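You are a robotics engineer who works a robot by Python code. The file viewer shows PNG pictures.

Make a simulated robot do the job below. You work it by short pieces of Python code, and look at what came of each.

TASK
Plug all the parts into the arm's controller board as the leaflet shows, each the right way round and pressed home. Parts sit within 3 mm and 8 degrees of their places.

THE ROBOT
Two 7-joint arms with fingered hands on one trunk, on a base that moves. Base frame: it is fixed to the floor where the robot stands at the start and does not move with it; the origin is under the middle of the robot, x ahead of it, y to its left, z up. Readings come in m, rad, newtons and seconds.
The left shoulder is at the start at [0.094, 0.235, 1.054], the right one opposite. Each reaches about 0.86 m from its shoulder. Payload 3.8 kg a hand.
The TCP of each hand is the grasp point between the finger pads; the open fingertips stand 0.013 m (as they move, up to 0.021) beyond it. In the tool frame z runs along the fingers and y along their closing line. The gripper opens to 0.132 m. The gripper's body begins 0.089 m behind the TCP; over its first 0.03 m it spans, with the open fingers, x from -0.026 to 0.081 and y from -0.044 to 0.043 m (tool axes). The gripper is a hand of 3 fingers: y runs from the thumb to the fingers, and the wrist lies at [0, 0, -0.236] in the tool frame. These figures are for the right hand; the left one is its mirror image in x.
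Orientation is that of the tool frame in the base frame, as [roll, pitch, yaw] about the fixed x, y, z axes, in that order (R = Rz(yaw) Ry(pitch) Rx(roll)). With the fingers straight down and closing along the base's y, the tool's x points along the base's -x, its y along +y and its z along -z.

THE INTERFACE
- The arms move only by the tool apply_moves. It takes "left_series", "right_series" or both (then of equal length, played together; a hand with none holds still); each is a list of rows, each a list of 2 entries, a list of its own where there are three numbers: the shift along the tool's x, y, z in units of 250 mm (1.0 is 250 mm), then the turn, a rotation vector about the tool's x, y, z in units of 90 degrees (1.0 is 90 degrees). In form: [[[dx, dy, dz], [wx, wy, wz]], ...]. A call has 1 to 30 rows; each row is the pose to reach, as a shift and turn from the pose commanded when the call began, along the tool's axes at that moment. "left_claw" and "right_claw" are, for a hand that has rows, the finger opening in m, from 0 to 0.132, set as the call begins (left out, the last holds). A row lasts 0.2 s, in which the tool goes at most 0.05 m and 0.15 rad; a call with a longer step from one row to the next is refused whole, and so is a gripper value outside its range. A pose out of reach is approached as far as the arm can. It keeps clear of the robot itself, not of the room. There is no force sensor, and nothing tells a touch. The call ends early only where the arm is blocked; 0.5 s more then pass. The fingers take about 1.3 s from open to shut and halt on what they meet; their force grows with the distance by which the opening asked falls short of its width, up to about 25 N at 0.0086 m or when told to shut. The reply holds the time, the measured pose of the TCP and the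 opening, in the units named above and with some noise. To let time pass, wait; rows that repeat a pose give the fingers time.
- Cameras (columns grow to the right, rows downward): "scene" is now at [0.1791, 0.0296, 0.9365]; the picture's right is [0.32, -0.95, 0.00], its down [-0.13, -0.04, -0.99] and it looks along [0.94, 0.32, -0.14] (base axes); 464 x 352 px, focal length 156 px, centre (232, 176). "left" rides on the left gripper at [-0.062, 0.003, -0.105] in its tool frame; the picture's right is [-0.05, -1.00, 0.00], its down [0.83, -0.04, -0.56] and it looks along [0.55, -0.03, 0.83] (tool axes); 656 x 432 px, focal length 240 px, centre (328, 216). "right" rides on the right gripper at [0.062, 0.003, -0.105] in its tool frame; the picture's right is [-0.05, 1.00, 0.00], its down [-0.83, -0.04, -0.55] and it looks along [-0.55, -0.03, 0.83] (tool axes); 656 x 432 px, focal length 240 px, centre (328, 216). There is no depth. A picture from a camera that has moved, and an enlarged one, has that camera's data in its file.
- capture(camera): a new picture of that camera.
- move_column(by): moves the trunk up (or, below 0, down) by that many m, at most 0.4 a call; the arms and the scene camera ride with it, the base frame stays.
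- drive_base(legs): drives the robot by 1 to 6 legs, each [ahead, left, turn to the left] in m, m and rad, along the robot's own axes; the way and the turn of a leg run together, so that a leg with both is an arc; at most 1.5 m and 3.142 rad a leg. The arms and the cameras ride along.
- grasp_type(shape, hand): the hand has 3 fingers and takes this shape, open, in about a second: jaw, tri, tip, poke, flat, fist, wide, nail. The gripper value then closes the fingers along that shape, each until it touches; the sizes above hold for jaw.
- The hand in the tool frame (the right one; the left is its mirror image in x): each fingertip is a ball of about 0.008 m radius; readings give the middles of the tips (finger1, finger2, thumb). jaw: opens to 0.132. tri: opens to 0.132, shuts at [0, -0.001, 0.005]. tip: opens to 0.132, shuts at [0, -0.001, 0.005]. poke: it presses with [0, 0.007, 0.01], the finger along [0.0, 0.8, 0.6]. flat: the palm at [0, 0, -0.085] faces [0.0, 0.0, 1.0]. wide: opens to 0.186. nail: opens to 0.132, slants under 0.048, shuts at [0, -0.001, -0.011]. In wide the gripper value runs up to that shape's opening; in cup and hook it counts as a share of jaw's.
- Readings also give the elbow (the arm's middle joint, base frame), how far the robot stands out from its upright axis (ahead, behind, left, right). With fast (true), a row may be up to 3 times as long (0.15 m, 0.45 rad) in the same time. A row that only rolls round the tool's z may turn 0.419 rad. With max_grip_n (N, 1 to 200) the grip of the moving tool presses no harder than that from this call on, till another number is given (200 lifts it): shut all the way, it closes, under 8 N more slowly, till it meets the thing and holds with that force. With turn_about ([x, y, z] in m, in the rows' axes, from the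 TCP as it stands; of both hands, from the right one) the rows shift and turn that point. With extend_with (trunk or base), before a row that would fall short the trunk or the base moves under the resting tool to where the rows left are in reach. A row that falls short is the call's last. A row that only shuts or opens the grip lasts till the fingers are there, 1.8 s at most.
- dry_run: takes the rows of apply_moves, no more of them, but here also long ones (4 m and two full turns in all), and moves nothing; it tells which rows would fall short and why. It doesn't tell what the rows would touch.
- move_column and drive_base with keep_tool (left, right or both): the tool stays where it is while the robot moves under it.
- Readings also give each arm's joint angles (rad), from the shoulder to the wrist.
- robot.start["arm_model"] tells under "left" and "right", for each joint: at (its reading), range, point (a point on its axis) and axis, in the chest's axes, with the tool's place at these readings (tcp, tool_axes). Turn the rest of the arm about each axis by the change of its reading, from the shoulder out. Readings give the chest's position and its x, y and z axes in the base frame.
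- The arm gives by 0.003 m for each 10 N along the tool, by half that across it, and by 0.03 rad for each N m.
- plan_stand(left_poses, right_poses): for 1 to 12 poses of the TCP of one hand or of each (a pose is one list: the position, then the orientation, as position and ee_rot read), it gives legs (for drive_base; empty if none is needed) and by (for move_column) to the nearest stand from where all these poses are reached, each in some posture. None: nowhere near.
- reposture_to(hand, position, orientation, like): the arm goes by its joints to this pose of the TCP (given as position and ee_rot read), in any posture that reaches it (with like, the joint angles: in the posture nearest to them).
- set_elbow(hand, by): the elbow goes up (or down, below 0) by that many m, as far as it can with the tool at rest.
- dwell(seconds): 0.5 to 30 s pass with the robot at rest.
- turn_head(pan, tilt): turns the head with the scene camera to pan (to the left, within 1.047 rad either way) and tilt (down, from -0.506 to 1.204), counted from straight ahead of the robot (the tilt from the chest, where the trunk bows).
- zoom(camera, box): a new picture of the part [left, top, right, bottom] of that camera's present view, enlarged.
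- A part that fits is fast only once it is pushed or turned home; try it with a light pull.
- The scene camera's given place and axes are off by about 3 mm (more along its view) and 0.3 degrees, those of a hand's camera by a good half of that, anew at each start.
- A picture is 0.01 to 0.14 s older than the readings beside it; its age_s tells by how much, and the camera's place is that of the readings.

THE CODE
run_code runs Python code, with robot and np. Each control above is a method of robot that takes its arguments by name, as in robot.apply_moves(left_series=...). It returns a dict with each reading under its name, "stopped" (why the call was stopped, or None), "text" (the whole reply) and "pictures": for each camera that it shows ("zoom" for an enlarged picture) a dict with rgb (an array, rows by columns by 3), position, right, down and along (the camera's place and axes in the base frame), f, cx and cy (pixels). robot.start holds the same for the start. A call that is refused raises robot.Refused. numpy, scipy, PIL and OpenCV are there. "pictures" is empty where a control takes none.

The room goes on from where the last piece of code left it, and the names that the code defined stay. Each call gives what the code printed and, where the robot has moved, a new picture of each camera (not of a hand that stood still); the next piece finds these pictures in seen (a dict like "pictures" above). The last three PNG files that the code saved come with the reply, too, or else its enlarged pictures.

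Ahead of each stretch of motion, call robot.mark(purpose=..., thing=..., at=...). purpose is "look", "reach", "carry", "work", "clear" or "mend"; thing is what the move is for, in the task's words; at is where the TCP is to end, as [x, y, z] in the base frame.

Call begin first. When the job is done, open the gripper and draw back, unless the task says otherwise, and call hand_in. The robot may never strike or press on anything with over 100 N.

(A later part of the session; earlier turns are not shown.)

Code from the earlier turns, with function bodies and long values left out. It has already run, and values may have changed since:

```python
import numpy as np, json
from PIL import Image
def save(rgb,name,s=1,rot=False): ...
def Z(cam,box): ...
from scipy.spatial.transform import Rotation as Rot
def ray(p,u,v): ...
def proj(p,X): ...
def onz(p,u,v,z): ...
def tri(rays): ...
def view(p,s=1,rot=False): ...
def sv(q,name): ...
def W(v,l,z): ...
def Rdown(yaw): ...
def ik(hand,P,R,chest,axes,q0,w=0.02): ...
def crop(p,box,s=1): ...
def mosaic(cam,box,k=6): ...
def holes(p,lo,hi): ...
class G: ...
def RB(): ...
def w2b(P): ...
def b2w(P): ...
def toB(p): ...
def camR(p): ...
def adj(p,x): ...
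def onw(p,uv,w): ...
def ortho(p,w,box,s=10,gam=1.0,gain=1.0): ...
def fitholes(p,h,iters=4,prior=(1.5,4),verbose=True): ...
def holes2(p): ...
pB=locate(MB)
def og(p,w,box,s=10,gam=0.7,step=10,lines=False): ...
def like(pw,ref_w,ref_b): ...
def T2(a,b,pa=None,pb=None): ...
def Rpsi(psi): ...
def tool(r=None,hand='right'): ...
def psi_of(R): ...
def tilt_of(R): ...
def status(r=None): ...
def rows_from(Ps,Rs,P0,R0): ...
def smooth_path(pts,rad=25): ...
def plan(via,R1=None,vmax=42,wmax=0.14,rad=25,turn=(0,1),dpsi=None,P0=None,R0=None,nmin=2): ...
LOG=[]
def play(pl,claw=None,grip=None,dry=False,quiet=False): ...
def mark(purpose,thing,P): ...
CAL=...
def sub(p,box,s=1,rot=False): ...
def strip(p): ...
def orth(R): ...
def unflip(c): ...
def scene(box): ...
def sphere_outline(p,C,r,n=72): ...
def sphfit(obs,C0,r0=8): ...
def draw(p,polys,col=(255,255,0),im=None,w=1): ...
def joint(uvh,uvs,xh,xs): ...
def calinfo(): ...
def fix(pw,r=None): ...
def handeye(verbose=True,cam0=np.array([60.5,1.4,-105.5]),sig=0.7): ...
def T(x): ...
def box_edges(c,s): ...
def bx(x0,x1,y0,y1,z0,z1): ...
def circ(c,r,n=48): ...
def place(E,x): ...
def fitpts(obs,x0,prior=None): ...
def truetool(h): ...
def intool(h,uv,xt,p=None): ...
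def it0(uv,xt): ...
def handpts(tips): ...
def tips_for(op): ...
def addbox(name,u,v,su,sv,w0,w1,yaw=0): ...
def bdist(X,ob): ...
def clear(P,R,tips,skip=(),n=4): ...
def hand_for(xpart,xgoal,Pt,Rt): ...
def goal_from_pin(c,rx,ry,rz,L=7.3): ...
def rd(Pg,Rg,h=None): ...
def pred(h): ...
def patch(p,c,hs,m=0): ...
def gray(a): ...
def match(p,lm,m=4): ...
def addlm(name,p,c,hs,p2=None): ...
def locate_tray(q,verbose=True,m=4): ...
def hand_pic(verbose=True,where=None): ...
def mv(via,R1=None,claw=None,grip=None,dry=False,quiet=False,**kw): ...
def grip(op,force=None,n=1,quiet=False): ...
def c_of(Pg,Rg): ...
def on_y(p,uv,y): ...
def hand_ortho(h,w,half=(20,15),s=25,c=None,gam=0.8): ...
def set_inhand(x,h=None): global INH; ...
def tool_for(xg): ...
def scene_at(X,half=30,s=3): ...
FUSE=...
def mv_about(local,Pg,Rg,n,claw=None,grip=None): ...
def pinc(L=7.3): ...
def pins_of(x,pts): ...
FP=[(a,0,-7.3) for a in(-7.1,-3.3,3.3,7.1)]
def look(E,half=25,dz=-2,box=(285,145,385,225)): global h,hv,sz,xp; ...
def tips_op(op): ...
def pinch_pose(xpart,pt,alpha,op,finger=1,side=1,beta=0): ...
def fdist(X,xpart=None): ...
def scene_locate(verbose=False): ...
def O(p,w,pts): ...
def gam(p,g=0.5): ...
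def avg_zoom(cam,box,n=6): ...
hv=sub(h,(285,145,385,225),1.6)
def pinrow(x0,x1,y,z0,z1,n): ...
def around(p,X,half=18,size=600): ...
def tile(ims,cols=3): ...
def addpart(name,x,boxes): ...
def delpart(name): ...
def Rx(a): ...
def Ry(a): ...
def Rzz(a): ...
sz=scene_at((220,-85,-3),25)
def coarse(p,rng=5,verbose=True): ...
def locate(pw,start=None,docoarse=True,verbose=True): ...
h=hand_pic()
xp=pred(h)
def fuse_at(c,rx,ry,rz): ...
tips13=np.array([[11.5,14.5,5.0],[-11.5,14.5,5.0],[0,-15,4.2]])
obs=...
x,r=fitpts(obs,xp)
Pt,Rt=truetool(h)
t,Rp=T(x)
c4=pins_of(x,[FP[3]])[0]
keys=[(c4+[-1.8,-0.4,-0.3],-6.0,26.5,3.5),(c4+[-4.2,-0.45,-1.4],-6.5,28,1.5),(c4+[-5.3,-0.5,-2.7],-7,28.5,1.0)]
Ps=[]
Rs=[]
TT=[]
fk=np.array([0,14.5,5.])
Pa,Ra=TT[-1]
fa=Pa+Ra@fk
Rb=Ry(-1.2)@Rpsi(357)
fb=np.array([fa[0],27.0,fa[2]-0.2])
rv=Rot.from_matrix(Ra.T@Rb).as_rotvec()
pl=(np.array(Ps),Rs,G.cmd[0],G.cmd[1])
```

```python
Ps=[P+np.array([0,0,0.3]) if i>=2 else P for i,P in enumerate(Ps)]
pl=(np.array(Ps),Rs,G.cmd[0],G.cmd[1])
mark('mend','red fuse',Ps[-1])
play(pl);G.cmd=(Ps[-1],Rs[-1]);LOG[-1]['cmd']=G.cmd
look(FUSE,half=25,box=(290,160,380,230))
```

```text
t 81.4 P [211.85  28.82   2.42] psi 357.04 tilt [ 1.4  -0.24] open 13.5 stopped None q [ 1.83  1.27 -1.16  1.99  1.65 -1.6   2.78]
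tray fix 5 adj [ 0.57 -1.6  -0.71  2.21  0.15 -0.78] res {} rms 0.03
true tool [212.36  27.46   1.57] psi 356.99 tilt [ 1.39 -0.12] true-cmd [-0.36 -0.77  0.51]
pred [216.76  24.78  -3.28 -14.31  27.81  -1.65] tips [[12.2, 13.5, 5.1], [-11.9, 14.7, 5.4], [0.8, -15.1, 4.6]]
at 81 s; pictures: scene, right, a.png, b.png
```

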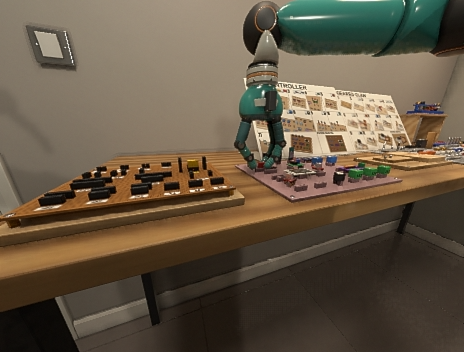

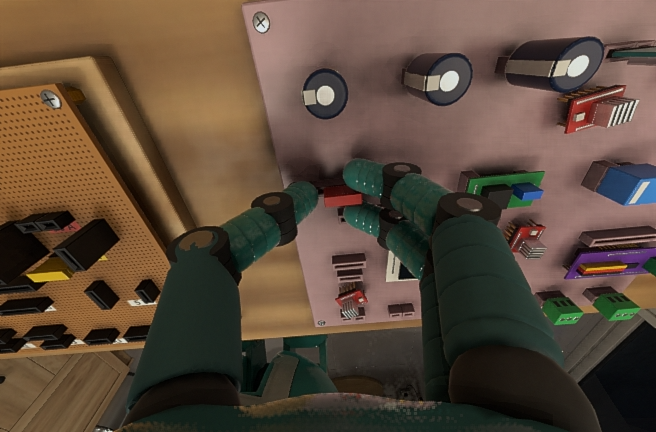

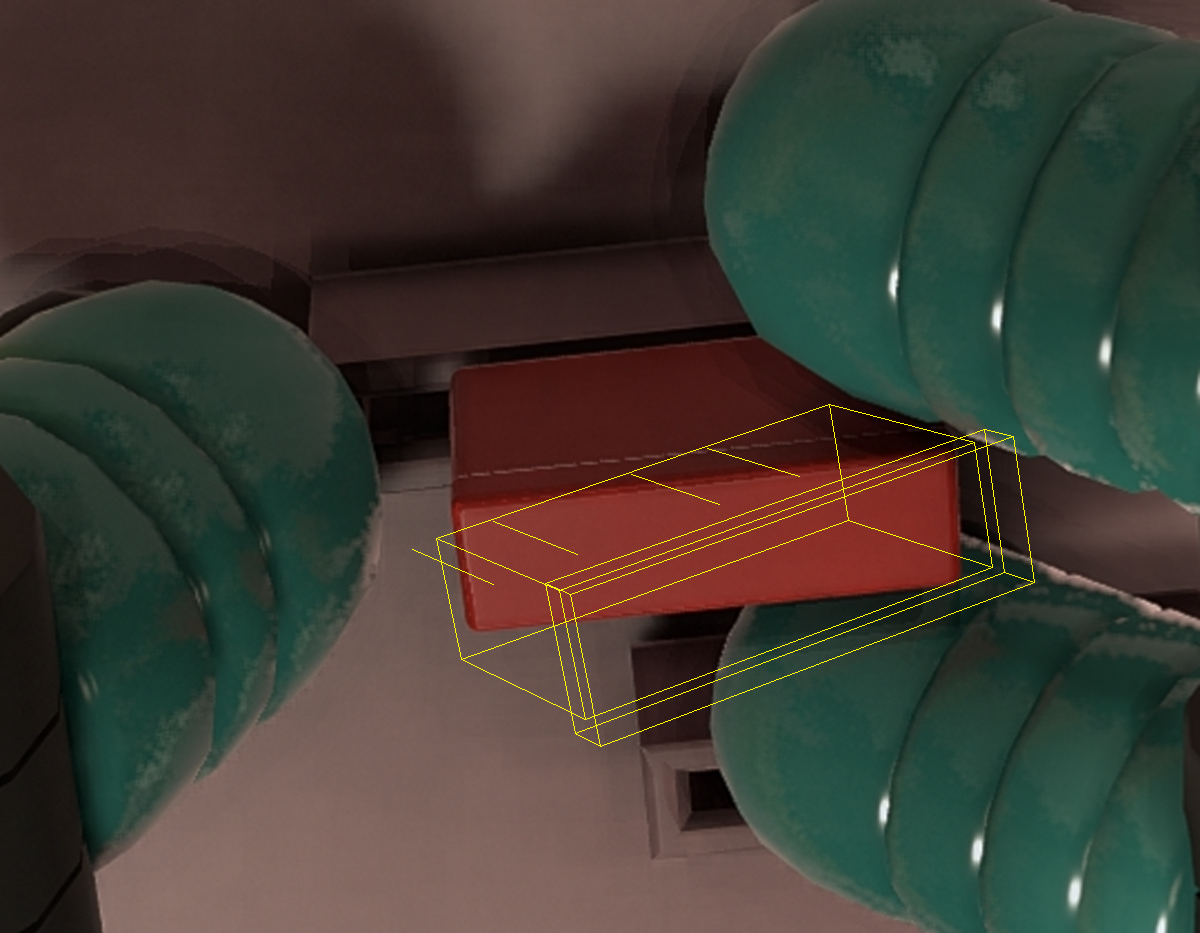

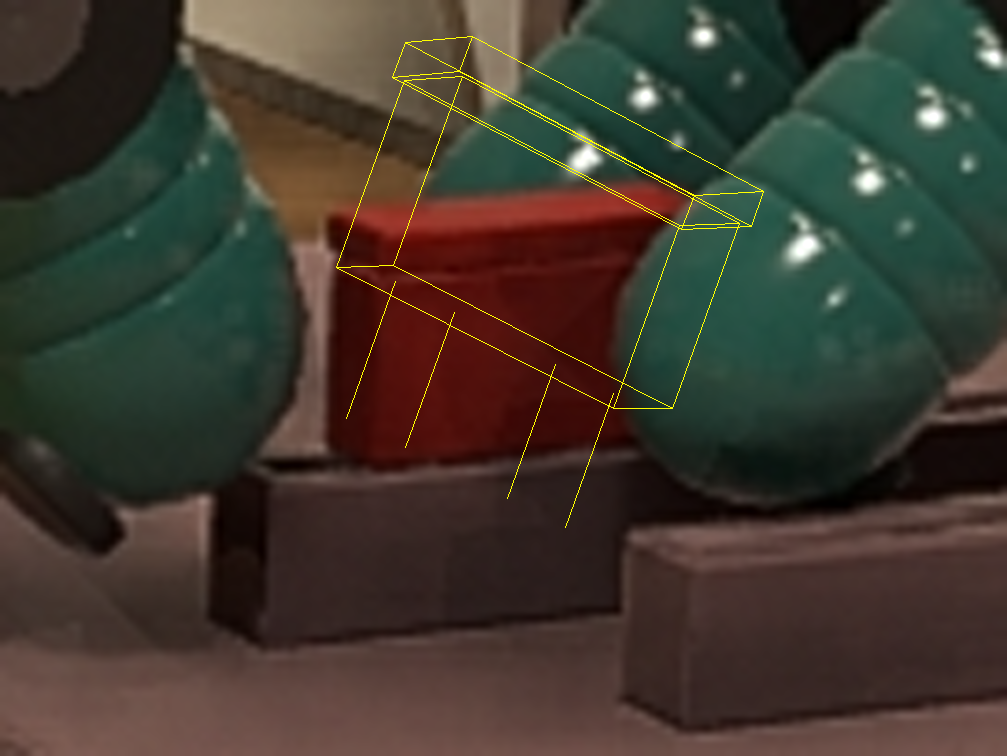

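```python
obs=[(hv,[(-9.55,2.9,12),(9.55,2.9,12),(9.55,-2.9,12),(-9.55,-2.9,12),(-9.05,2.5,0)],[(456,504),(958,455),(963,583),(466,633),(450,371)]),
   (sz,[(-9.55,2.9,12),(-9.55,-2.9,12),(-9.05,-2.5,0)],[(327,215),(385,231),(378,469)])]
x,r=fitpts(obs,[217,27.2,-9.6,0,0,0]);print(x.round(2),np.round(r,2))
draw(gam(hv,0.6),place(FUSE,x)).save('a.png');draw(gam(sz,0.6),place(FUSE,x)).save('b.png')
xred=x.copy()
for i,c in enumerate(CAL):
    if c['cmd'] is not None:
        Pt,Rt=truetool(c['pb']);print(i,Pt.round(1),round(psi_of(Rt),1),tilt_of(Rt).round(1),'d',(Pt-c['cmd'][0]).round(2),'dpsi',round(psi_of(Rt)-psi_of(c['cmd'][1]),2),(tilt_of(Rt)-tilt_of(c['cmd'][1])).round(2),'open',round(c['r']['right_opening']*1000,1))
```

```text
[218.56  26.77  -9.63  -1.79   1.62  -0.86] [-0.17 -0.06  0.14 -0.18  0.03  0.11  0.01  0.14  0.18  0.09  0.05 -0.08 -0.07  0.12 -0.19  0.03]
Traceback (most recent call last):
  File "code100", line 8, in <module>
    if c['cmd'] is not None:
       ~^^^^^^^
KeyError: 'cmd'
at 81 s; pictures: a.png, b.png
```

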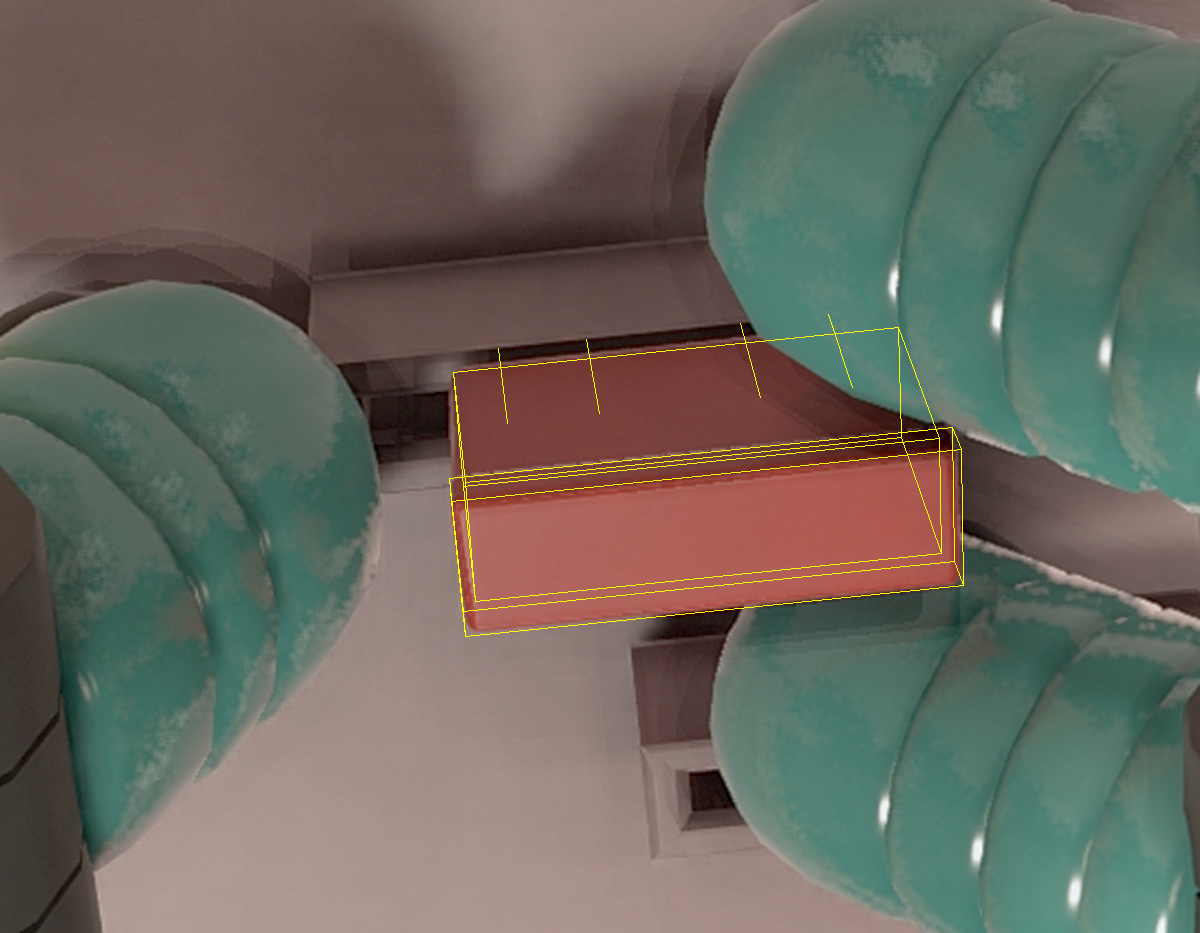

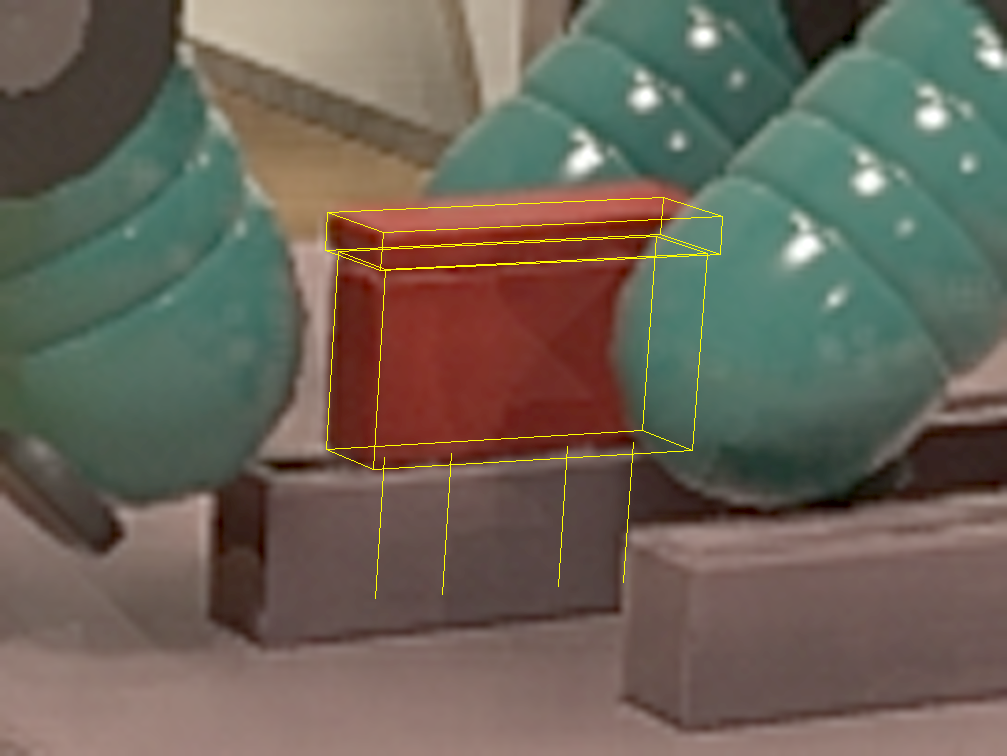

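```python
for i,c in enumerate(CAL):
    if c.get('cmd') is not None:
        Pt,Rt=truetool(c['pb']);print(i,Pt.round(1),round(psi_of(Rt),1),tilt_of(Rt).round(1),'d',(Pt-c['cmd'][0]).round(2),'dpsi',round((psi_of(Rt)-psi_of(c['cmd'][1])+180)%360-180,2),(tilt_of(Rt)-tilt_of(c['cmd'][1])).round(2),'open',round(c['r']['right_opening']*1000,1))
xred=np.array([218.75,27.05,-9.6,0,0,0])
FB=[(-9.55,9.55,-2.9,2.9,10.1,12),(-9.05,9.05,-2.5,2.5,0,10.1)]
addpart('red',xred,FB)
def chk(pl,op,skip=(),op0=None,nn=2,every=1):
    Ps,Rs,P0,R0=pl;d=truetool(G.h)[0]-CAL[-1]['cmd'][0]
    for i,(P,R) in enumerate(zip(Ps,Rs)):
        if i%every==0 or i==len(Ps)-1:
            o=op if op0 is None else np.interp(i*0.2+0.3,[0,abs(op-op0)/100+1e-6],[op0,op])
            print(i,(P+d).round(1),round(psi_of(R)),tilt_of(R).round(0),clear(P+d,R,tips_op(o),skip=skip,n=nn))
P0,R0=G.cmd
Pg,Rg=c_of(np.array([218.75,27.7,10.5]),Rpsi(90))
pl=plan([P0+[2.5,0,9],Pg+[0,0,5],Pg],Rg,P0=P0,R0=R0,turn=(0.25,0.95),rad=4,wmax=0.3)
chk(pl,20)
for psi in (90,270):
    for lean in (0,-3):
        for dz in (0,-2):
            R=Rx(lean)@Rpsi(psi)
            xg=goal_from_pin([68.05,33.13,8.5+dz],lean,0,0)
            t,Rp=T(xg);P=t+Rp@np.array([0,0.7 if psi==90 else -0.7,14.6])
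            print(psi,lean,dz,clear(P,R,tips_op(5),skip=('sF10',)))
Image.new('RGB',(8,8)).save('a.png')
```

```text
6 [256.9 -88.2   3.6] 230.4 [ -1.5 -11. ] d [-0.03 -0.06  0.6 ] dpsi 0.04 [-0.01  0.06] open 0.0
7 [256.9 -88.3   3.6] 230.4 [ -1.5 -11. ] d [-0.   -0.19  0.58] dpsi 0.04 [-0.    0.03] open 3.9
8 [259.6 -93.3   6.2] 270.1 [-0.2 -0. ] d [-0.16 -0.71  2.17] dpsi 0.15 [-0.2  -0.01] open 13.7
9 [260.9 -92.7   4.1] 270.1 [-0.1  0. ] d [ 0.34 -0.31  1.75] dpsi 0.13 [-0.16  0.06] open 5.7
10 [261.  -92.7  10.8] 270.1 [-0.1  0. ] d [ 0.48 -0.32  1.44] dpsi 0.12 [-0.16  0.05] open 4.9
11 [261.  -92.8  10.6] 270.1 [-0.1  0.1] d [ 0.4  -0.39  1.23] dpsi 0.12 [-0.13  0.08] open 6.7
12 [67.1 10.4 33.9] 274.6 [-0.3 -0.2] d [-1.47 -1.32  0.74] dpsi 0.09 [-0.29 -0.16] open 3.6
13 [70.8 12.5 30.5] 283.0 [0.3 2.1] d [-0.74 -0.95  1.66] dpsi 0.07 [-0.11 -0.15] open 3.2
14 [67.8 12.  30.3] 292.6 [10.5  6.6] d [-0.49 -0.15  2.08] dpsi 0.05 [-0.19 -0.04] open 4.1
15 [65.2 11.6 29.6] 263.2 [ 0.1 -0.1] d [ 0.41 -0.4   1.47] dpsi -0.18 [-0.07 -0.08] open 10.4
16 [63.4 12.1 29.9] 262.0 [ 0.1 -0.1] d [-0.45 -0.48  1.75] dpsi 0.1 [-0.07 -0.06] open 10.4
17 [64.3 11.8 29.9] 261.9 [ 0.1 -0.1] d [ 0.08 -0.76  1.79] dpsi 0.03 [-0.08 -0.05] open 8.0
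18 [67.8 11.2 30.9] 271.6 [ 0.3 -2.8] d [ 0.24 -1.22  2.07] dpsi 0.3 [-0.07  0.06] open 6.7
19 [68.2 12.2 23.7] 271.4 [ 0.1 -2.9] d [ 0.41 -0.32  1.87] dpsi 0.06 [-0.24 -0.03] open 4.8
20 [68.  11.7 21.8] 271.4 [ 0.1 -2.8] d [ 0.14 -0.55  3.92] dpsi 0.08 [-0.21  0.09] open 3.7
21 [68.3 11.8 20.8] 271.4 [ 0.  -2.8] d [ 0.3  -0.98  5.93] dpsi 0.13 [-0.28  0.11] open 3.9
22 [68.3 12.2 18.5] 271.4 [ 0.1 -2.9] d [ 0.24 -0.72  6.67] dpsi 0.16 [-0.22  0.03] open 4.0
23 [67.2 11.9 39.8] 269.9 [0.1 0. ] d [-0.64 -0.06  2.23] dpsi 0.05 [-0.13  0.04] open 10.9
24 [68.  10.5 31.6] 270.0 [-0.1  0.2] d [-0.67 -0.7  10.34] dpsi 0.09 [-0.28  0.24] open 0.0
25 [67.8 10.9 22.5] 270.0 [ 0.1 -0. ] d [-0.83 -0.57  1.57] dpsi 0.02 [-0.05  0.01] open 9.5
26 [68.1 11.3 23.7] 270.0 [ 0.1 -0. ] d [-0.5  -0.19  0.68] dpsi 0.01 [-0.01 -0.  ] open 5.3
27 [220.2 -93.6  25. ] 90.1 [-0.2 -0.3] d [ 0.55 -1.16  0.7 ] dpsi 0.13 [-0.15 -0.34] open 12.4
28 [218.9 -93.    4.7] 89.9 [-0.  4.] d [-0.31 -0.47  0.99] dpsi 0.06 [-0.19 -0.38] open 7.8
29 [220.1 -93.3   4.7] 89.9 [-0.  4.] d [ 0.4  -0.74  0.98] dpsi 0.01 [-0.18 -0.32] open 7.8
30 [220.1 -93.4   4.6] 89.9 [-0.  4.] d [ 0.44 -0.84  0.87] dpsi 0.04 [-0.17 -0.32] open 7.0
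31 [69.2 31.4 33.3] 90.3 [-0.3  6.1] d [ 0.35 -1.11  1.39] dpsi 0.07 [-0.41 -0.26] open 5.1
32 [69.6 33.4 30.1] 89.9 [-0.1  1.1] d [ 1.11 -1.04  1.64] dpsi 0.28 [ 0.01 -0.04] open 5.6
33 [68.6 33.7 29.4] 89.9 [-0.1  1.1] d [ 0.63 -0.72  1.56] dpsi 0.29 [0.02 0.02] open 4.1
34 [67.5 34.2 24.2] 89.9 [-0.2  1.2] d [-0.08 -0.24  2.92] dpsi 0.27 [-0.06  0.06] open 1.1
35 [215.9  21.   10.2] 46.0 [ 4.7 10.5] d [ 1.15 -0.61  0.55] dpsi -0.1 [-0.3  -0.15] open 0.3
36 [215.   20.1   3.4] 44.5 [ 4.9 11.3] d [ 0.44 -1.    0.86] dpsi 0.18 [-0.37 -0.39] open 0.3
37 [215.   20.1   3.4] 44.5 [ 4.9 11.3] d [ 0.44 -1.    0.85] dpsi 0.18 [-0.37 -0.39] open 0.3
38 [214.9  20.1   3.4] 44.5 [ 5.  11.3] d [ 0.43 -1.01  0.9 ] dpsi 0.18 [-0.31 -0.38] open 8.3
39 [216.2  20.7   3.4] 44.5 [ 4.9 11.3] d [-0.3  -1.02  1.43] dpsi 0.21 [-0.34 -0.38] open 13.0
40 [217.2  29.7   4.2] 0.1 [3.4 7.9] d [ 0.14 -0.47  0.72] dpsi 0.11 [-0.19 -0.06] open 13.5
41 [212.4  27.5   1.6] 357.0 [ 1.4 -0.1] d [-0.36 -0.77  0.51] dpsi 0.08 [-0.   -0.17] open 13.5
0 [212.5  27.5   2.1] 357 [1. 0.] [(0.7, 'h2', 'f2'), (0.8, 'red.0', 'f1')]
1 [213.   27.5   3.8] 357 [1. 0.] [(0.6, 'red.0', 'f1'), (1.1, 'red.1', 'f1')]
2 [213.6  27.5   6. ] 357 [1. 0.] [(0.7, 'red.0', 'f1'), (1.4, 'red.1', 'f1')]
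3 [214.2  27.5   8.2] 14 [1. 0.] [(-1.1, 'red.0', 'f2'), (0.0, 'red.1', 'f2')]
4 [215.1  27.5  10.3] 30 [1. 1.] [(0.3, 'red.0', 'f2'), (1.7, 'red.1', 'f2')]
5 [216.2  27.5  12.3] 47 [0. 1.] [(2.0, 'red.0', 'f2'), (3.6, 'red.1', 'f2')]
6 [217.7  27.6  14. ] 63 [0. 0.] [(3.0, 'cap0', 'f1d'), (5.0, 'red.0', 'f2')]
7 [218.8  27.7  12.8] 80 [-0.  0.] [(2.0, 'cap0', 'f1d'), (6.8, 'red.0', 'f2')]
8 [218.8  27.7  11.1] 90 [-0. -0.] [(2.1, 'cap0', 'f1d'), (7.2, 'red.0', 'th')]
9 [218.8  27.7  10.5] 90 [-0. -0.] [(1.8, 'cap0', 'f1d'), (7.1, 'red.0', 'th')]
90 0 0 [(2.3, 'yellow', 'th'), (4.5, 'sdispL', 'f1'), (7.8, 'sdispR', 'f2'), (11.6, 'sF20', 'th')]
90 0 -2 [(1.1, 'yellow', 'thd'), (4.3, 'sdispL', 'f1'), (7.7, 'sdispR', 'f2'), (9.8, 'sF20', 'th')]
90 -3 0 [(3.4, 'yellow', 'th'), (5.1, 'sdispL', 'f1'), (8.5, 'sdispR', 'f2'), (12.5, 'sF20', 'th')]
90 -3 -2 [(2.3, 'yellow', 'thd'), (5.0, 'sdispL', 'f1'), (8.5, 'sdispR', 'f2'), (10.7, 'sF20', 'th')]
270 0 0 [(-0.2, 'sdispR', 'f1'), (-0.1, 'sdispL', 'f2'), (1.8, 'yellow', 'f1d'), (11.6, 'sF20', 'f2')]
270 0 -2 [(-0.4, 'sdispR', 'f1'), (-0.3, 'sdispL', 'f2'), (0.1, 'yellow', 'f1d'), (9.8, 'sF20', 'f2')]
270 -3 0 [(-0.0, 'sdispR', 'f1'), (0.1, 'sdispL', 'f2'), (2.9, 'yellow', 'f1d'), (12.4, 'sF20', 'f2')]
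270 -3 -2 [(-0.4, 'sdispR', 'f1'), (-0.3, 'sdispL', 'f2'), (1.3, 'yellow', 'f1d'), (10.7, 'sF20', 'f2')]
at 81 s; pictures: a.png
```

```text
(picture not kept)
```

```python
print(type(pB),pB['rgb'].shape,pB['position'])
a=og(pB,8.5,(52,2,84,42),20,0.5,lines=False,step=5)
ims=[a]
for nm in ('hbefore','hR','pH1'):
    p=globals()[nm];print(nm,p['position'].round(0),p['rgb'].shape)
a.save('a.png')
og(pB,8.5,(-110,-85,110,85),6,0.6,step=10).save('b.png')
```

```text
<class 'dict'> (864, 1312, 3) [  80.6487 -145.4965  412.6957]
hbefore [321. -94. 110.] (2592, 3936, 3)
hR [159. -91. 131.] (2592, 3936, 3)
pH1 [316. -95. 161.] (2592, 3936, 3)
at 81 s; pictures: a.png, b.png
```

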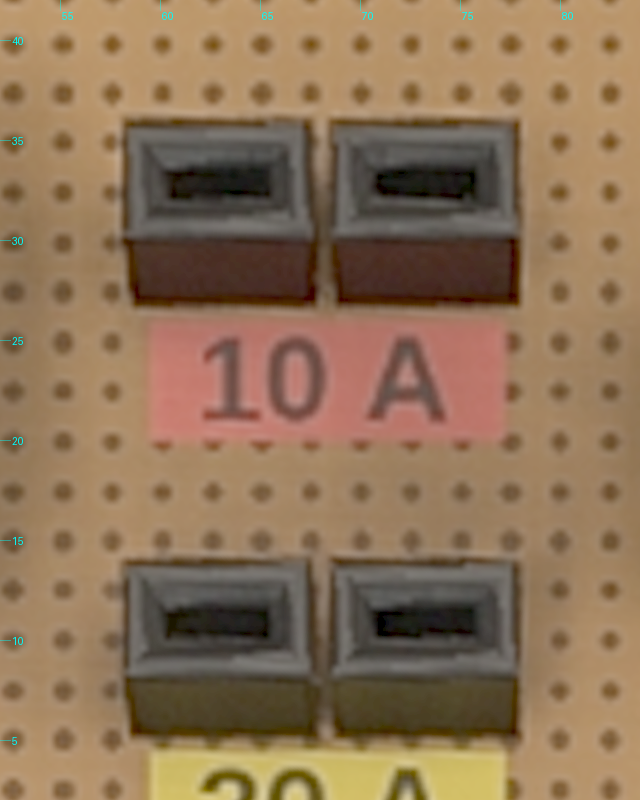

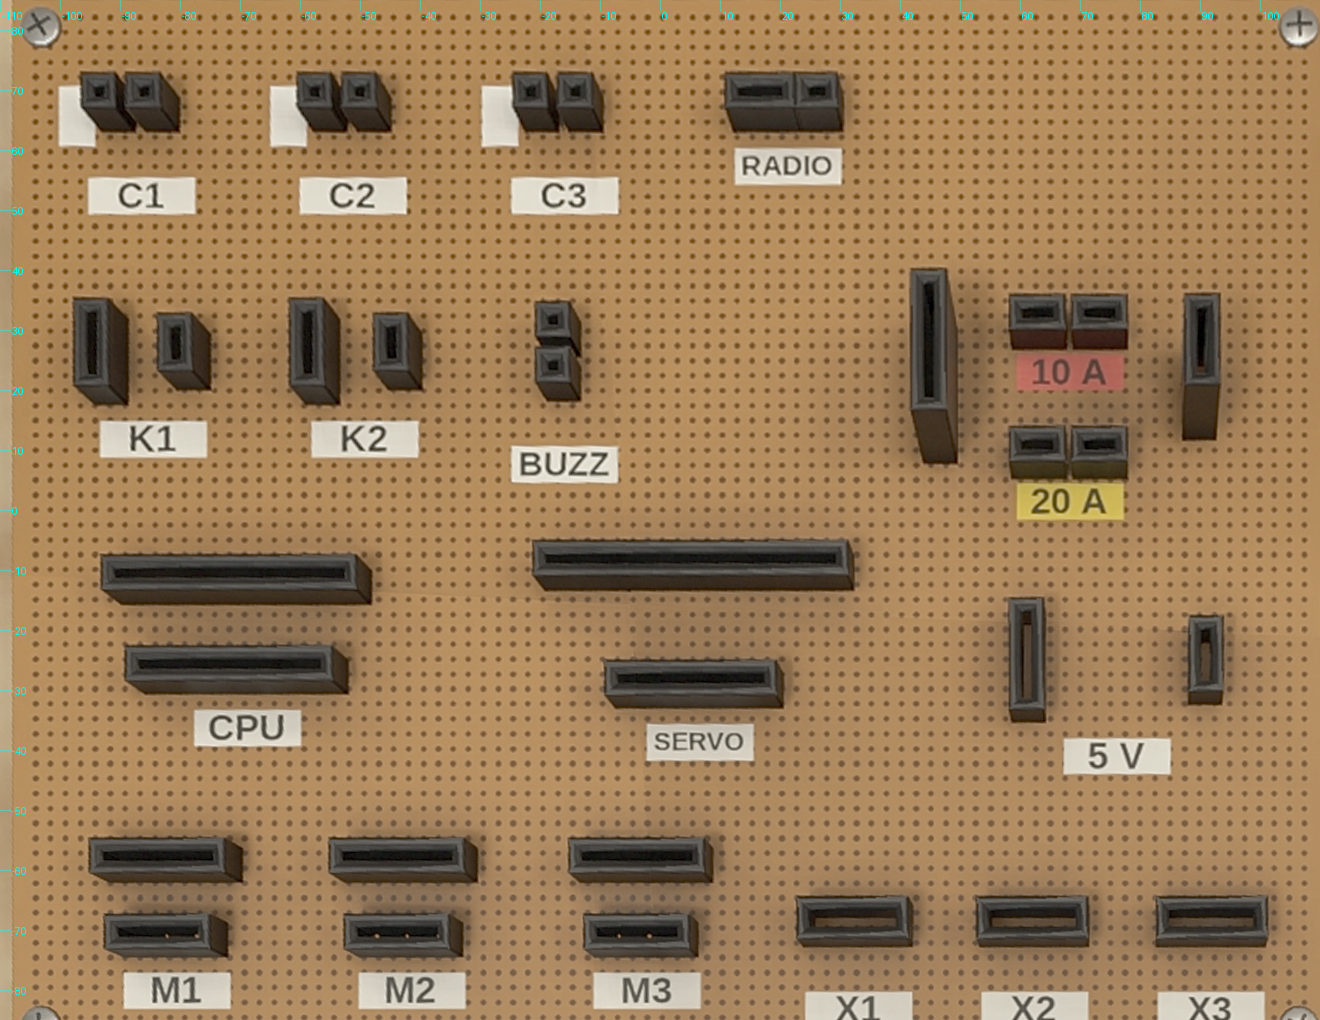

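```python
P0,R0=G.cmd
Pg=np.array([218.75,27.7,9.5])-np.array([0.2,-0.7,0.9]);Rg=Rx(0.3)@Ry(-0.15)@Rpsi(89.9)
pl=plan([P0+[1.8,0,12.5],Pg+[0,0,6],Pg],Rg,P0=P0,R0=R0,turn=(0.36,0.85),rad=3,wmax=0.36)
chk(pl,19)
pl_=pl
ok=True
from numpy.linalg import norm
Ps,Rs,_,_=pl
print([round(norm(Rot.from_matrix(a.T@b).as_rotvec()),3) for a,b in zip([R0]+Rs[:-1],Rs)])
print(robot.dry_run(right_series=rows_from(*pl))['text'])
Image.new('RGB',(8,8)).save('a.png')
```

```text
0 [212.4  27.5   2.1] 357 [1. 0.] [(0.6, 'h2', 'f2'), (0.7, 'red.0', 'f1')]
1 [212.7  27.5   3.7] 357 [1. 0.] [(0.4, 'red.0', 'f1'), (0.8, 'red.1', 'f1')]
2 [213.   27.5   5.7] 357 [1. 0.] [(0.4, 'red.0', 'f1'), (0.9, 'red.1', 'f1')]
3 [213.3  27.5   7.8] 357 [1. 0.] [(0.5, 'red.0', 'f1'), (1.5, 'red.1', 'f1')]
4 [213.6  27.5   9.9] 5 [1. 0.] [(0.0, 'red.0', 'f2'), (1.4, 'red.1', 'f2')]
5 [213.9  27.5  12. ] 23 [1. 0.] [(-0.4, 'red.0', 'f2'), (1.3, 'red.1', 'f2')]
6 [214.9  27.5  13.8] 42 [1. 1.] [(1.6, 'red.0', 'f2'), (3.4, 'red.1', 'f2')]
7 [216.7  27.6  14.7] 61 [0. 1.] [(4.0, 'cap0', 'f1d'), (4.2, 'red.0', 'f2')]
8 [218.1  27.6  13.3] 80 [0. 0.] [(2.8, 'cap0', 'f1d'), (6.4, 'red.0', 'f2')]
9 [218.2  27.6  11.2] 90 [0. 0.] [(2.7, 'cap0', 'f1d'), (6.7, 'red.0', 'th')]
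10 [218.2  27.6   9.6] 90 [0. 0.] [(2.1, 'cap0', 'f1d'), (6.3, 'red.0', 'th')]
11 [218.2  27.6   9.1] 90 [0. 0.] [(1.9, 'cap0', 'f1d'), (6.0, 'h2', 'th')]
[np.float64(0.0), np.float64(0.0), np.float64(0.0), np.float64(0.0), np.float64(0.132), np.float64(0.331), np.float64(0.331), np.float64(0.331), np.float64(0.331), np.float64(0.166), np.float64(0.0), np.float64(0.0)]
every row is in reach
right fingertips at the last pose, as now bent (base frame): [[0.681, 0.214, 0.849], [0.677, 0.19, 0.849], [0.65, 0.207, 0.85]]
at 81 s; pictures: scene, a.png
```

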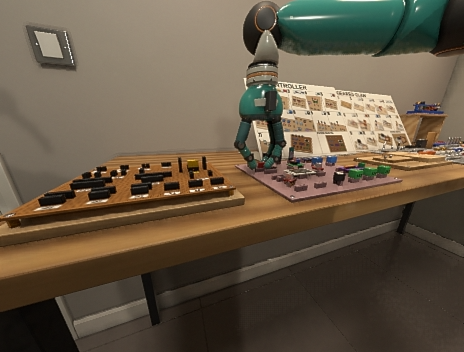

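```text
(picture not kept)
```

```python
from scipy.interpolate import PchipInterpolator
def Rof(psi,tu=0,tv=0):
    "tool orientation from psi and the tilts of its z toward +u, +v (deg)"
    z=np.array([np.radians(tu),np.radians(tv),0.]);z[2]=-np.sqrt(1-z@z)
    a=np.radians(psi);y=np.array([np.cos(a),np.sin(a),0.]);y[2]=-(y[:2]@z[:2])/z[2];y/=np.linalg.norm(y)
    return np.c_[np.cross(y,z),y,z]
def keyed(pk,rk):
    "pk: [(row,P)], rk: [(row,psi,tu,tv)] with psi unwrapped from the present one; row 0 = now"
    P0,R0=G.cmd;n=max(pk[-1][0],rk[-1][0] if rk else 0)
    psi0=psi_of(R0)
    if rk: psi0+=360*np.round((rk[0][1]-psi0)/360) if abs(rk[0][1]-psi0)>270 else 0
    def curve(keys):
        t=[k[0] for k in keys];v=[np.array(k[1],float) for k in keys]
        if t[-1]<n: t.append(n);v.append(v[-1])
        t=[-1]+t+[n+1];v=[v[0]]+v+[v[-1]]
        return PchipInterpolator(t,np.array(v))(np.arange(1,n+1))
    Ps=curve([(0,P0)]+list(pk));A=curve([(0,[psi0,*tilt_of(R0)])]+[(k[0],k[1:]) for k in rk])
    Rs=[Rof(*a) for a in A]
    dp=norm(np.diff(np.vstack([P0,Ps]),axis=0),axis=1).max();dr=max(norm(Rot.from_matrix(a.T@b).as_rotvec()) for a,b in zip([R0]+Rs[:-1],Rs))
    print('rows',n,'max step %.1f mm %.3f rad'%(dp,dr))
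    return Ps,Rs,P0,R0
def go(pl,claw=None,quiet=False):
    r=play(pl,claw=claw,quiet=quiet);G.prev=G.cmd;G.cmd=(pl[0][-1],pl[1][-1]);LOG[-1]['cmd']=G.cmd
    if r['stopped']: print(r['text'])
    return r
def lin(r0,r1,a,b):
    "orientation keys with an even middle"
    a=np.array(a,float);b=np.array(b,float);m=r1-r0;f=0.55/(m-0.9)
    return [(r0+1,*(a+(b-a)*f)),(r1-1,*(b-(b-a)*f)),(r1,*b)]
P0,R0=G.cmd
a0=[psi_of(R0)-360,*tilt_of(R0)];a1=[89.9,0.15,0.3]
pl=keyed([(2,P0+[2.5,0,5]),(4,P0+[5.5,0.1,10]),(9,Pg+[0,0,4.5]),(12,Pg+[0,0,4]),(15,Pg)],[(2,*a0)]+lin(2,15,a0,a1))
chk(pl,19)
Image.new('RGB',(8,8)).save('a.png')
```

```text
rows 15 max step 3.5 mm 0.157 rad
0 [213.3  27.5   3.4] 357 [1. 0.] [(0.6, 'red.0', 'f1'), (1.0, 'red.1', 'f1')]
1 [214.9  27.5   6.6] 357 [1. 0.] [(1.1, 'red.0', 'f1'), (1.8, 'red.1', 'f1')]
2 [216.7  27.5   9.5] 1 [1. 0.] [(1.9, 'red.0', 'f2'), (3.1, 'red.1', 'f2')]
3 [217.9  27.6  11.6] 7 [1. 0.] [(1.8, 'red.0', 'th'), (3.2, 'red.1', 'th')]
4 [218.   27.6  12.3] 14 [1. 0.] [(1.8, 'red.0', 'th'), (3.3, 'red.1', 'th')]
5 [218.1  27.6  12.8] 22 [1. 0.] [(1.9, 'red.0', 'th'), (3.6, 'red.1', 'th')]
6 [218.1  27.6  13.3] 30 [1. 0.] [(2.3, 'red.0', 'th'), (4.0, 'red.1', 'th')]
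7 [218.2  27.6  13.5] 39 [1. 0.] [(3.0, 'red.0', 'th'), (4.7, 'red.1', 'th')]
8 [218.2  27.6  13.6] 48 [1. 0.] [(4.0, 'red.0', 'th'), (5.5, 'red.1', 'th')]
9 [218.2  27.6  13.5] 57 [1. 0.] [(4.2, 'red.0', 'f2'), (4.6, 'cap0', 'f1d')]
10 [218.2  27.6  13.4] 65 [0. 0.] [(2.5, 'cap0', 'f1d'), (4.7, 'red.0', 'f2')]
11 [218.2  27.6  13.1] 73 [0. 0.] [(2.2, 'cap0', 'f1d'), (5.4, 'red.0', 'f2')]
12 [218.2  27.6  11.9] 80 [0. 0.] [(1.8, 'cap0', 'f1d'), (5.8, 'red.0', 'f2')]
13 [218.2  27.6  10.1] 86 [0. 0.] [(1.5, 'cap0', 'f1d'), (6.1, 'red.0', 'f2')]
14 [218.2  27.6   9.1] 90 [0. 0.] [(1.9, 'cap0', 'f1d'), (6.0, 'h2', 'th')]
at 81 s; pictures: a.png
```

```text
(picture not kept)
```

```python
def lin(r0,r1,a,b):
    "orientation keys: even middle, half steps at the ends"
    a=np.array(a,float);b=np.array(b,float);m=r1-r0
    st=np.r_[0.5,np.ones(m-2),0.5] if m>2 else np.ones(m);f=np.cumsum(st)/st.sum()
    return [(r0+1+i,*(a+(b-a)*x)) for i,x in enumerate(f)]
pl=keyed([(2,P0+[2.5,0,5]),(4,P0+[5.8,0.1,10.5]),(9,Pg+[0,0,5]),(12,Pg+[0,0,4.5]),(15,Pg)],[(2,*a0)]+lin(2,15,a0,a1))
mark('mend','red fuse',Pg)
go(pl,claw=18.5)
h=hand_pic()
def seefit(E,x,half=25,box=(285,145,385,225),g=0.7):
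    global hv,sz
    hv=sub(G.h,box,1200/(box[2]-box[0])/6);draw(gam(hv,g),place(E,x)).save('a.png')
    scene_locate();sz=scene_at(np.array(x[:3])+[0,0,2],half);draw(gam(sz,g),place(E,x)).save('b.png')
seefit(FUSE,xred)
```

```text
rows 15 max step 3.8 mm 0.135 rad
t 84.8 P [218.48  28.66   9.62] psi 90.08 tilt [-0.06  0.09] open 19.1 stopped None q [ 1.79  1.3  -1.08  2.    1.66 -1.63  1.13]
tray fix 9 adj [ 0.42 -1.32  0.16  0.31 -0.21 -0.03] res {} rms 0.10
true tool [218.92  27.36   9.78] psi 90.08 tilt [-0.05  0.11] true-cmd [ 0.37 -1.04  1.18]
at 85 s; pictures: scene, right, a.png, b.png
```

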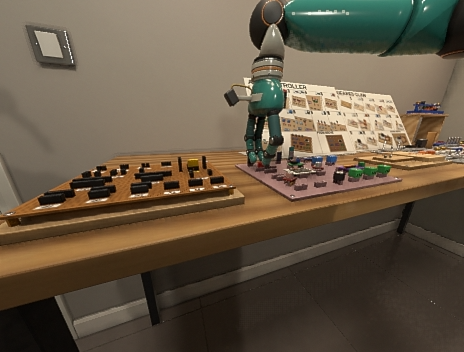

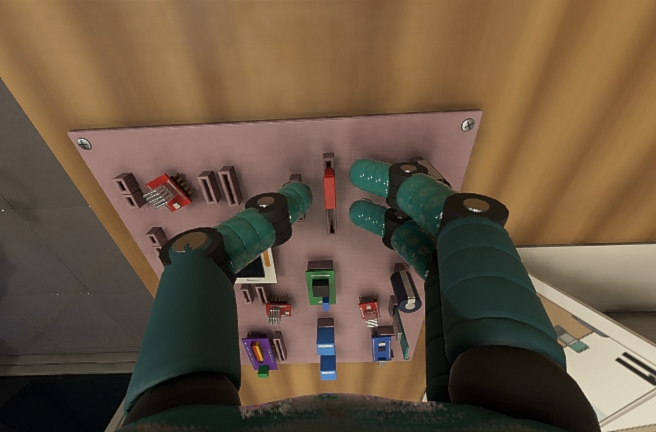

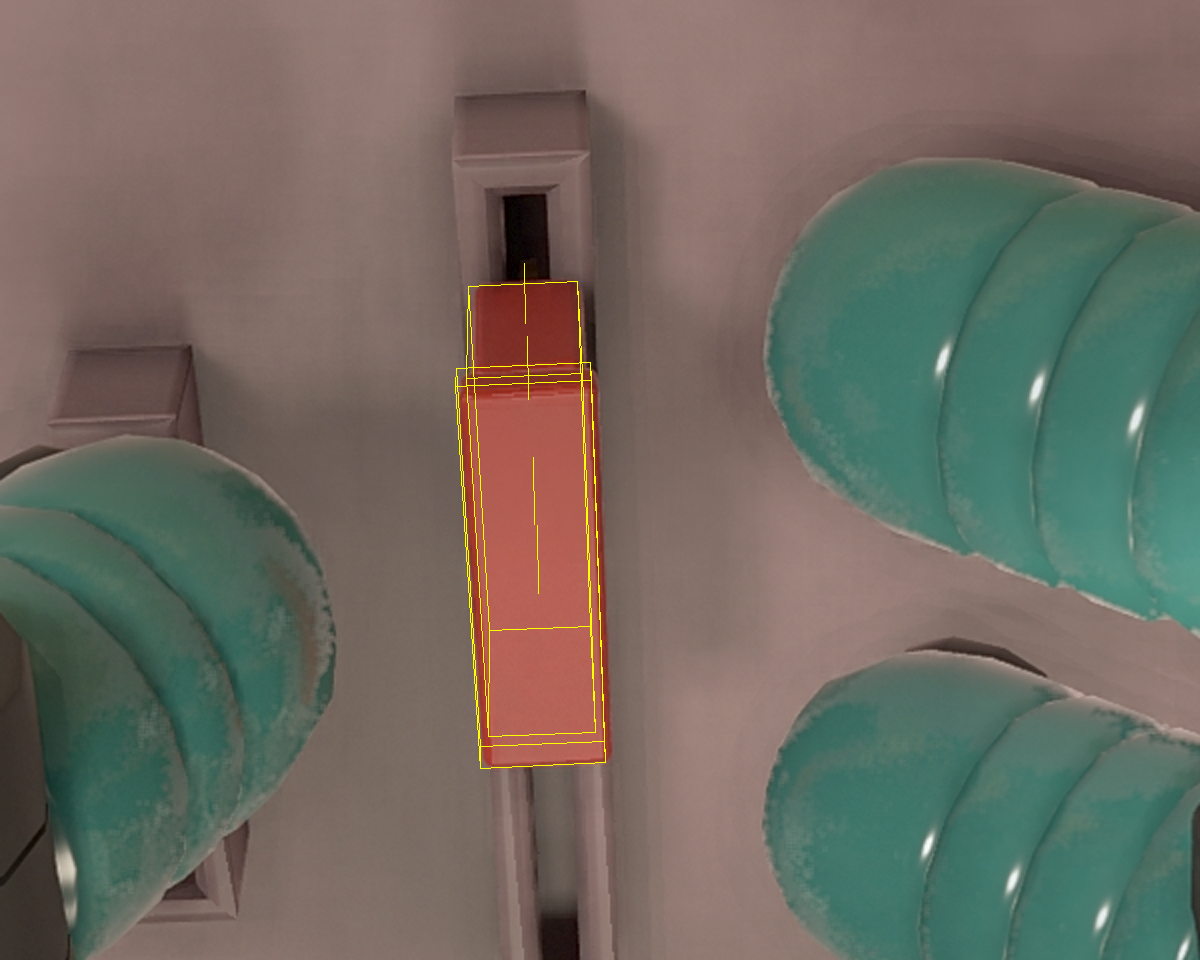

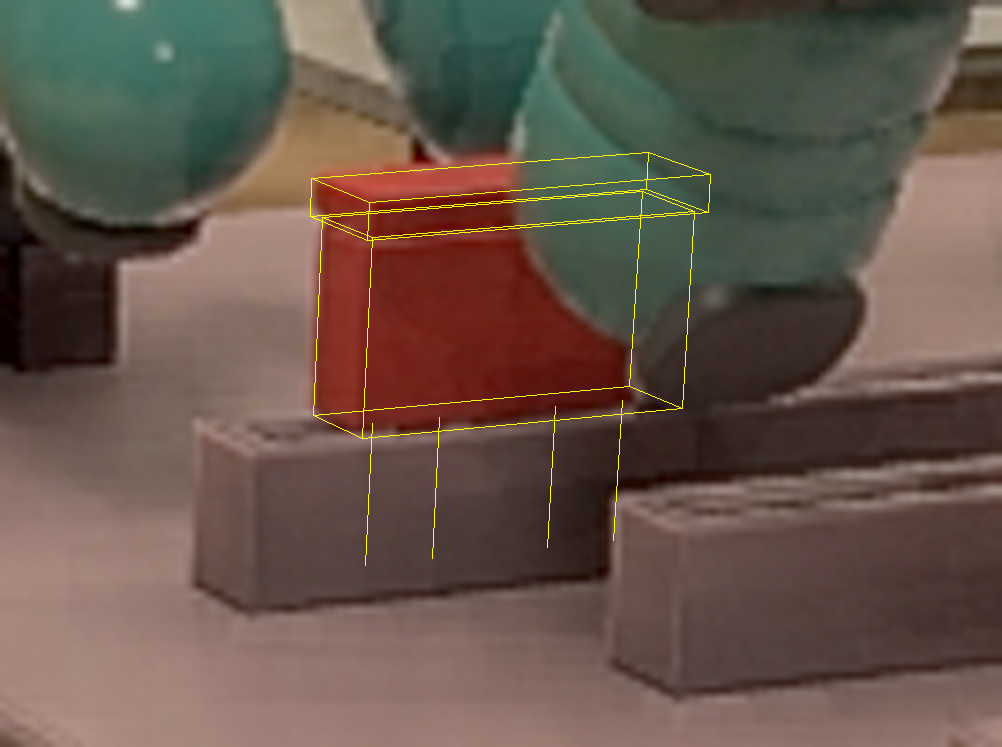

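```python
xred=np.array([218.82,27.2,-9.6,0,0,0])
go(keyed([(3,G.cmd[0]+[0,0.2,-4.9])],[]),claw=9.2)
h=hand_pic()
def sph(p,c,r,n=60):
    d=c-p['position'];L=norm(d);d=d/L;a=np.cross(d,[1,0.3,0.1]);a/=norm(a);b=np.cross(d,a)
    t=np.linspace(0,2*np.pi,n+1);k=r*r/L;rr=r*np.sqrt(1-r*r/L/L)
    return c-d*k+rr*(np.outer(np.cos(t),a)+np.outer(np.sin(t),b))
def tipsil(h,op):
    Pt,Rt=truetool(h);return [sph(h,Pt+Rt@t,r) for t,r in zip(tips_op(op),(8,8,8.8))]
seefit(FUSE,xred)
draw(gam(hv,0.7),place(FUSE,xred)+tipsil(h,9.2)).save('a.png')
```

```text
rows 3 max step 2.4 mm 0.000 rad
t 85.9 P [219.    29.15   4.82] psi 89.97 tilt [-0.06  0.03] open 9.6 stopped None q [ 1.78  1.29 -1.09  2.    1.65 -1.62  1.13]
tray fix 8 adj [ 0.38 -0.99  0.07 -0.15 -0.26 -1.19] res {} rms 0.07
true tool [219.4   28.08   4.9 ] psi 89.90 tilt [-0.04  0.03] true-cmd [ 0.85 -0.52  1.2 ]
at 86 s; pictures: scene, right, b.png, a.png
```

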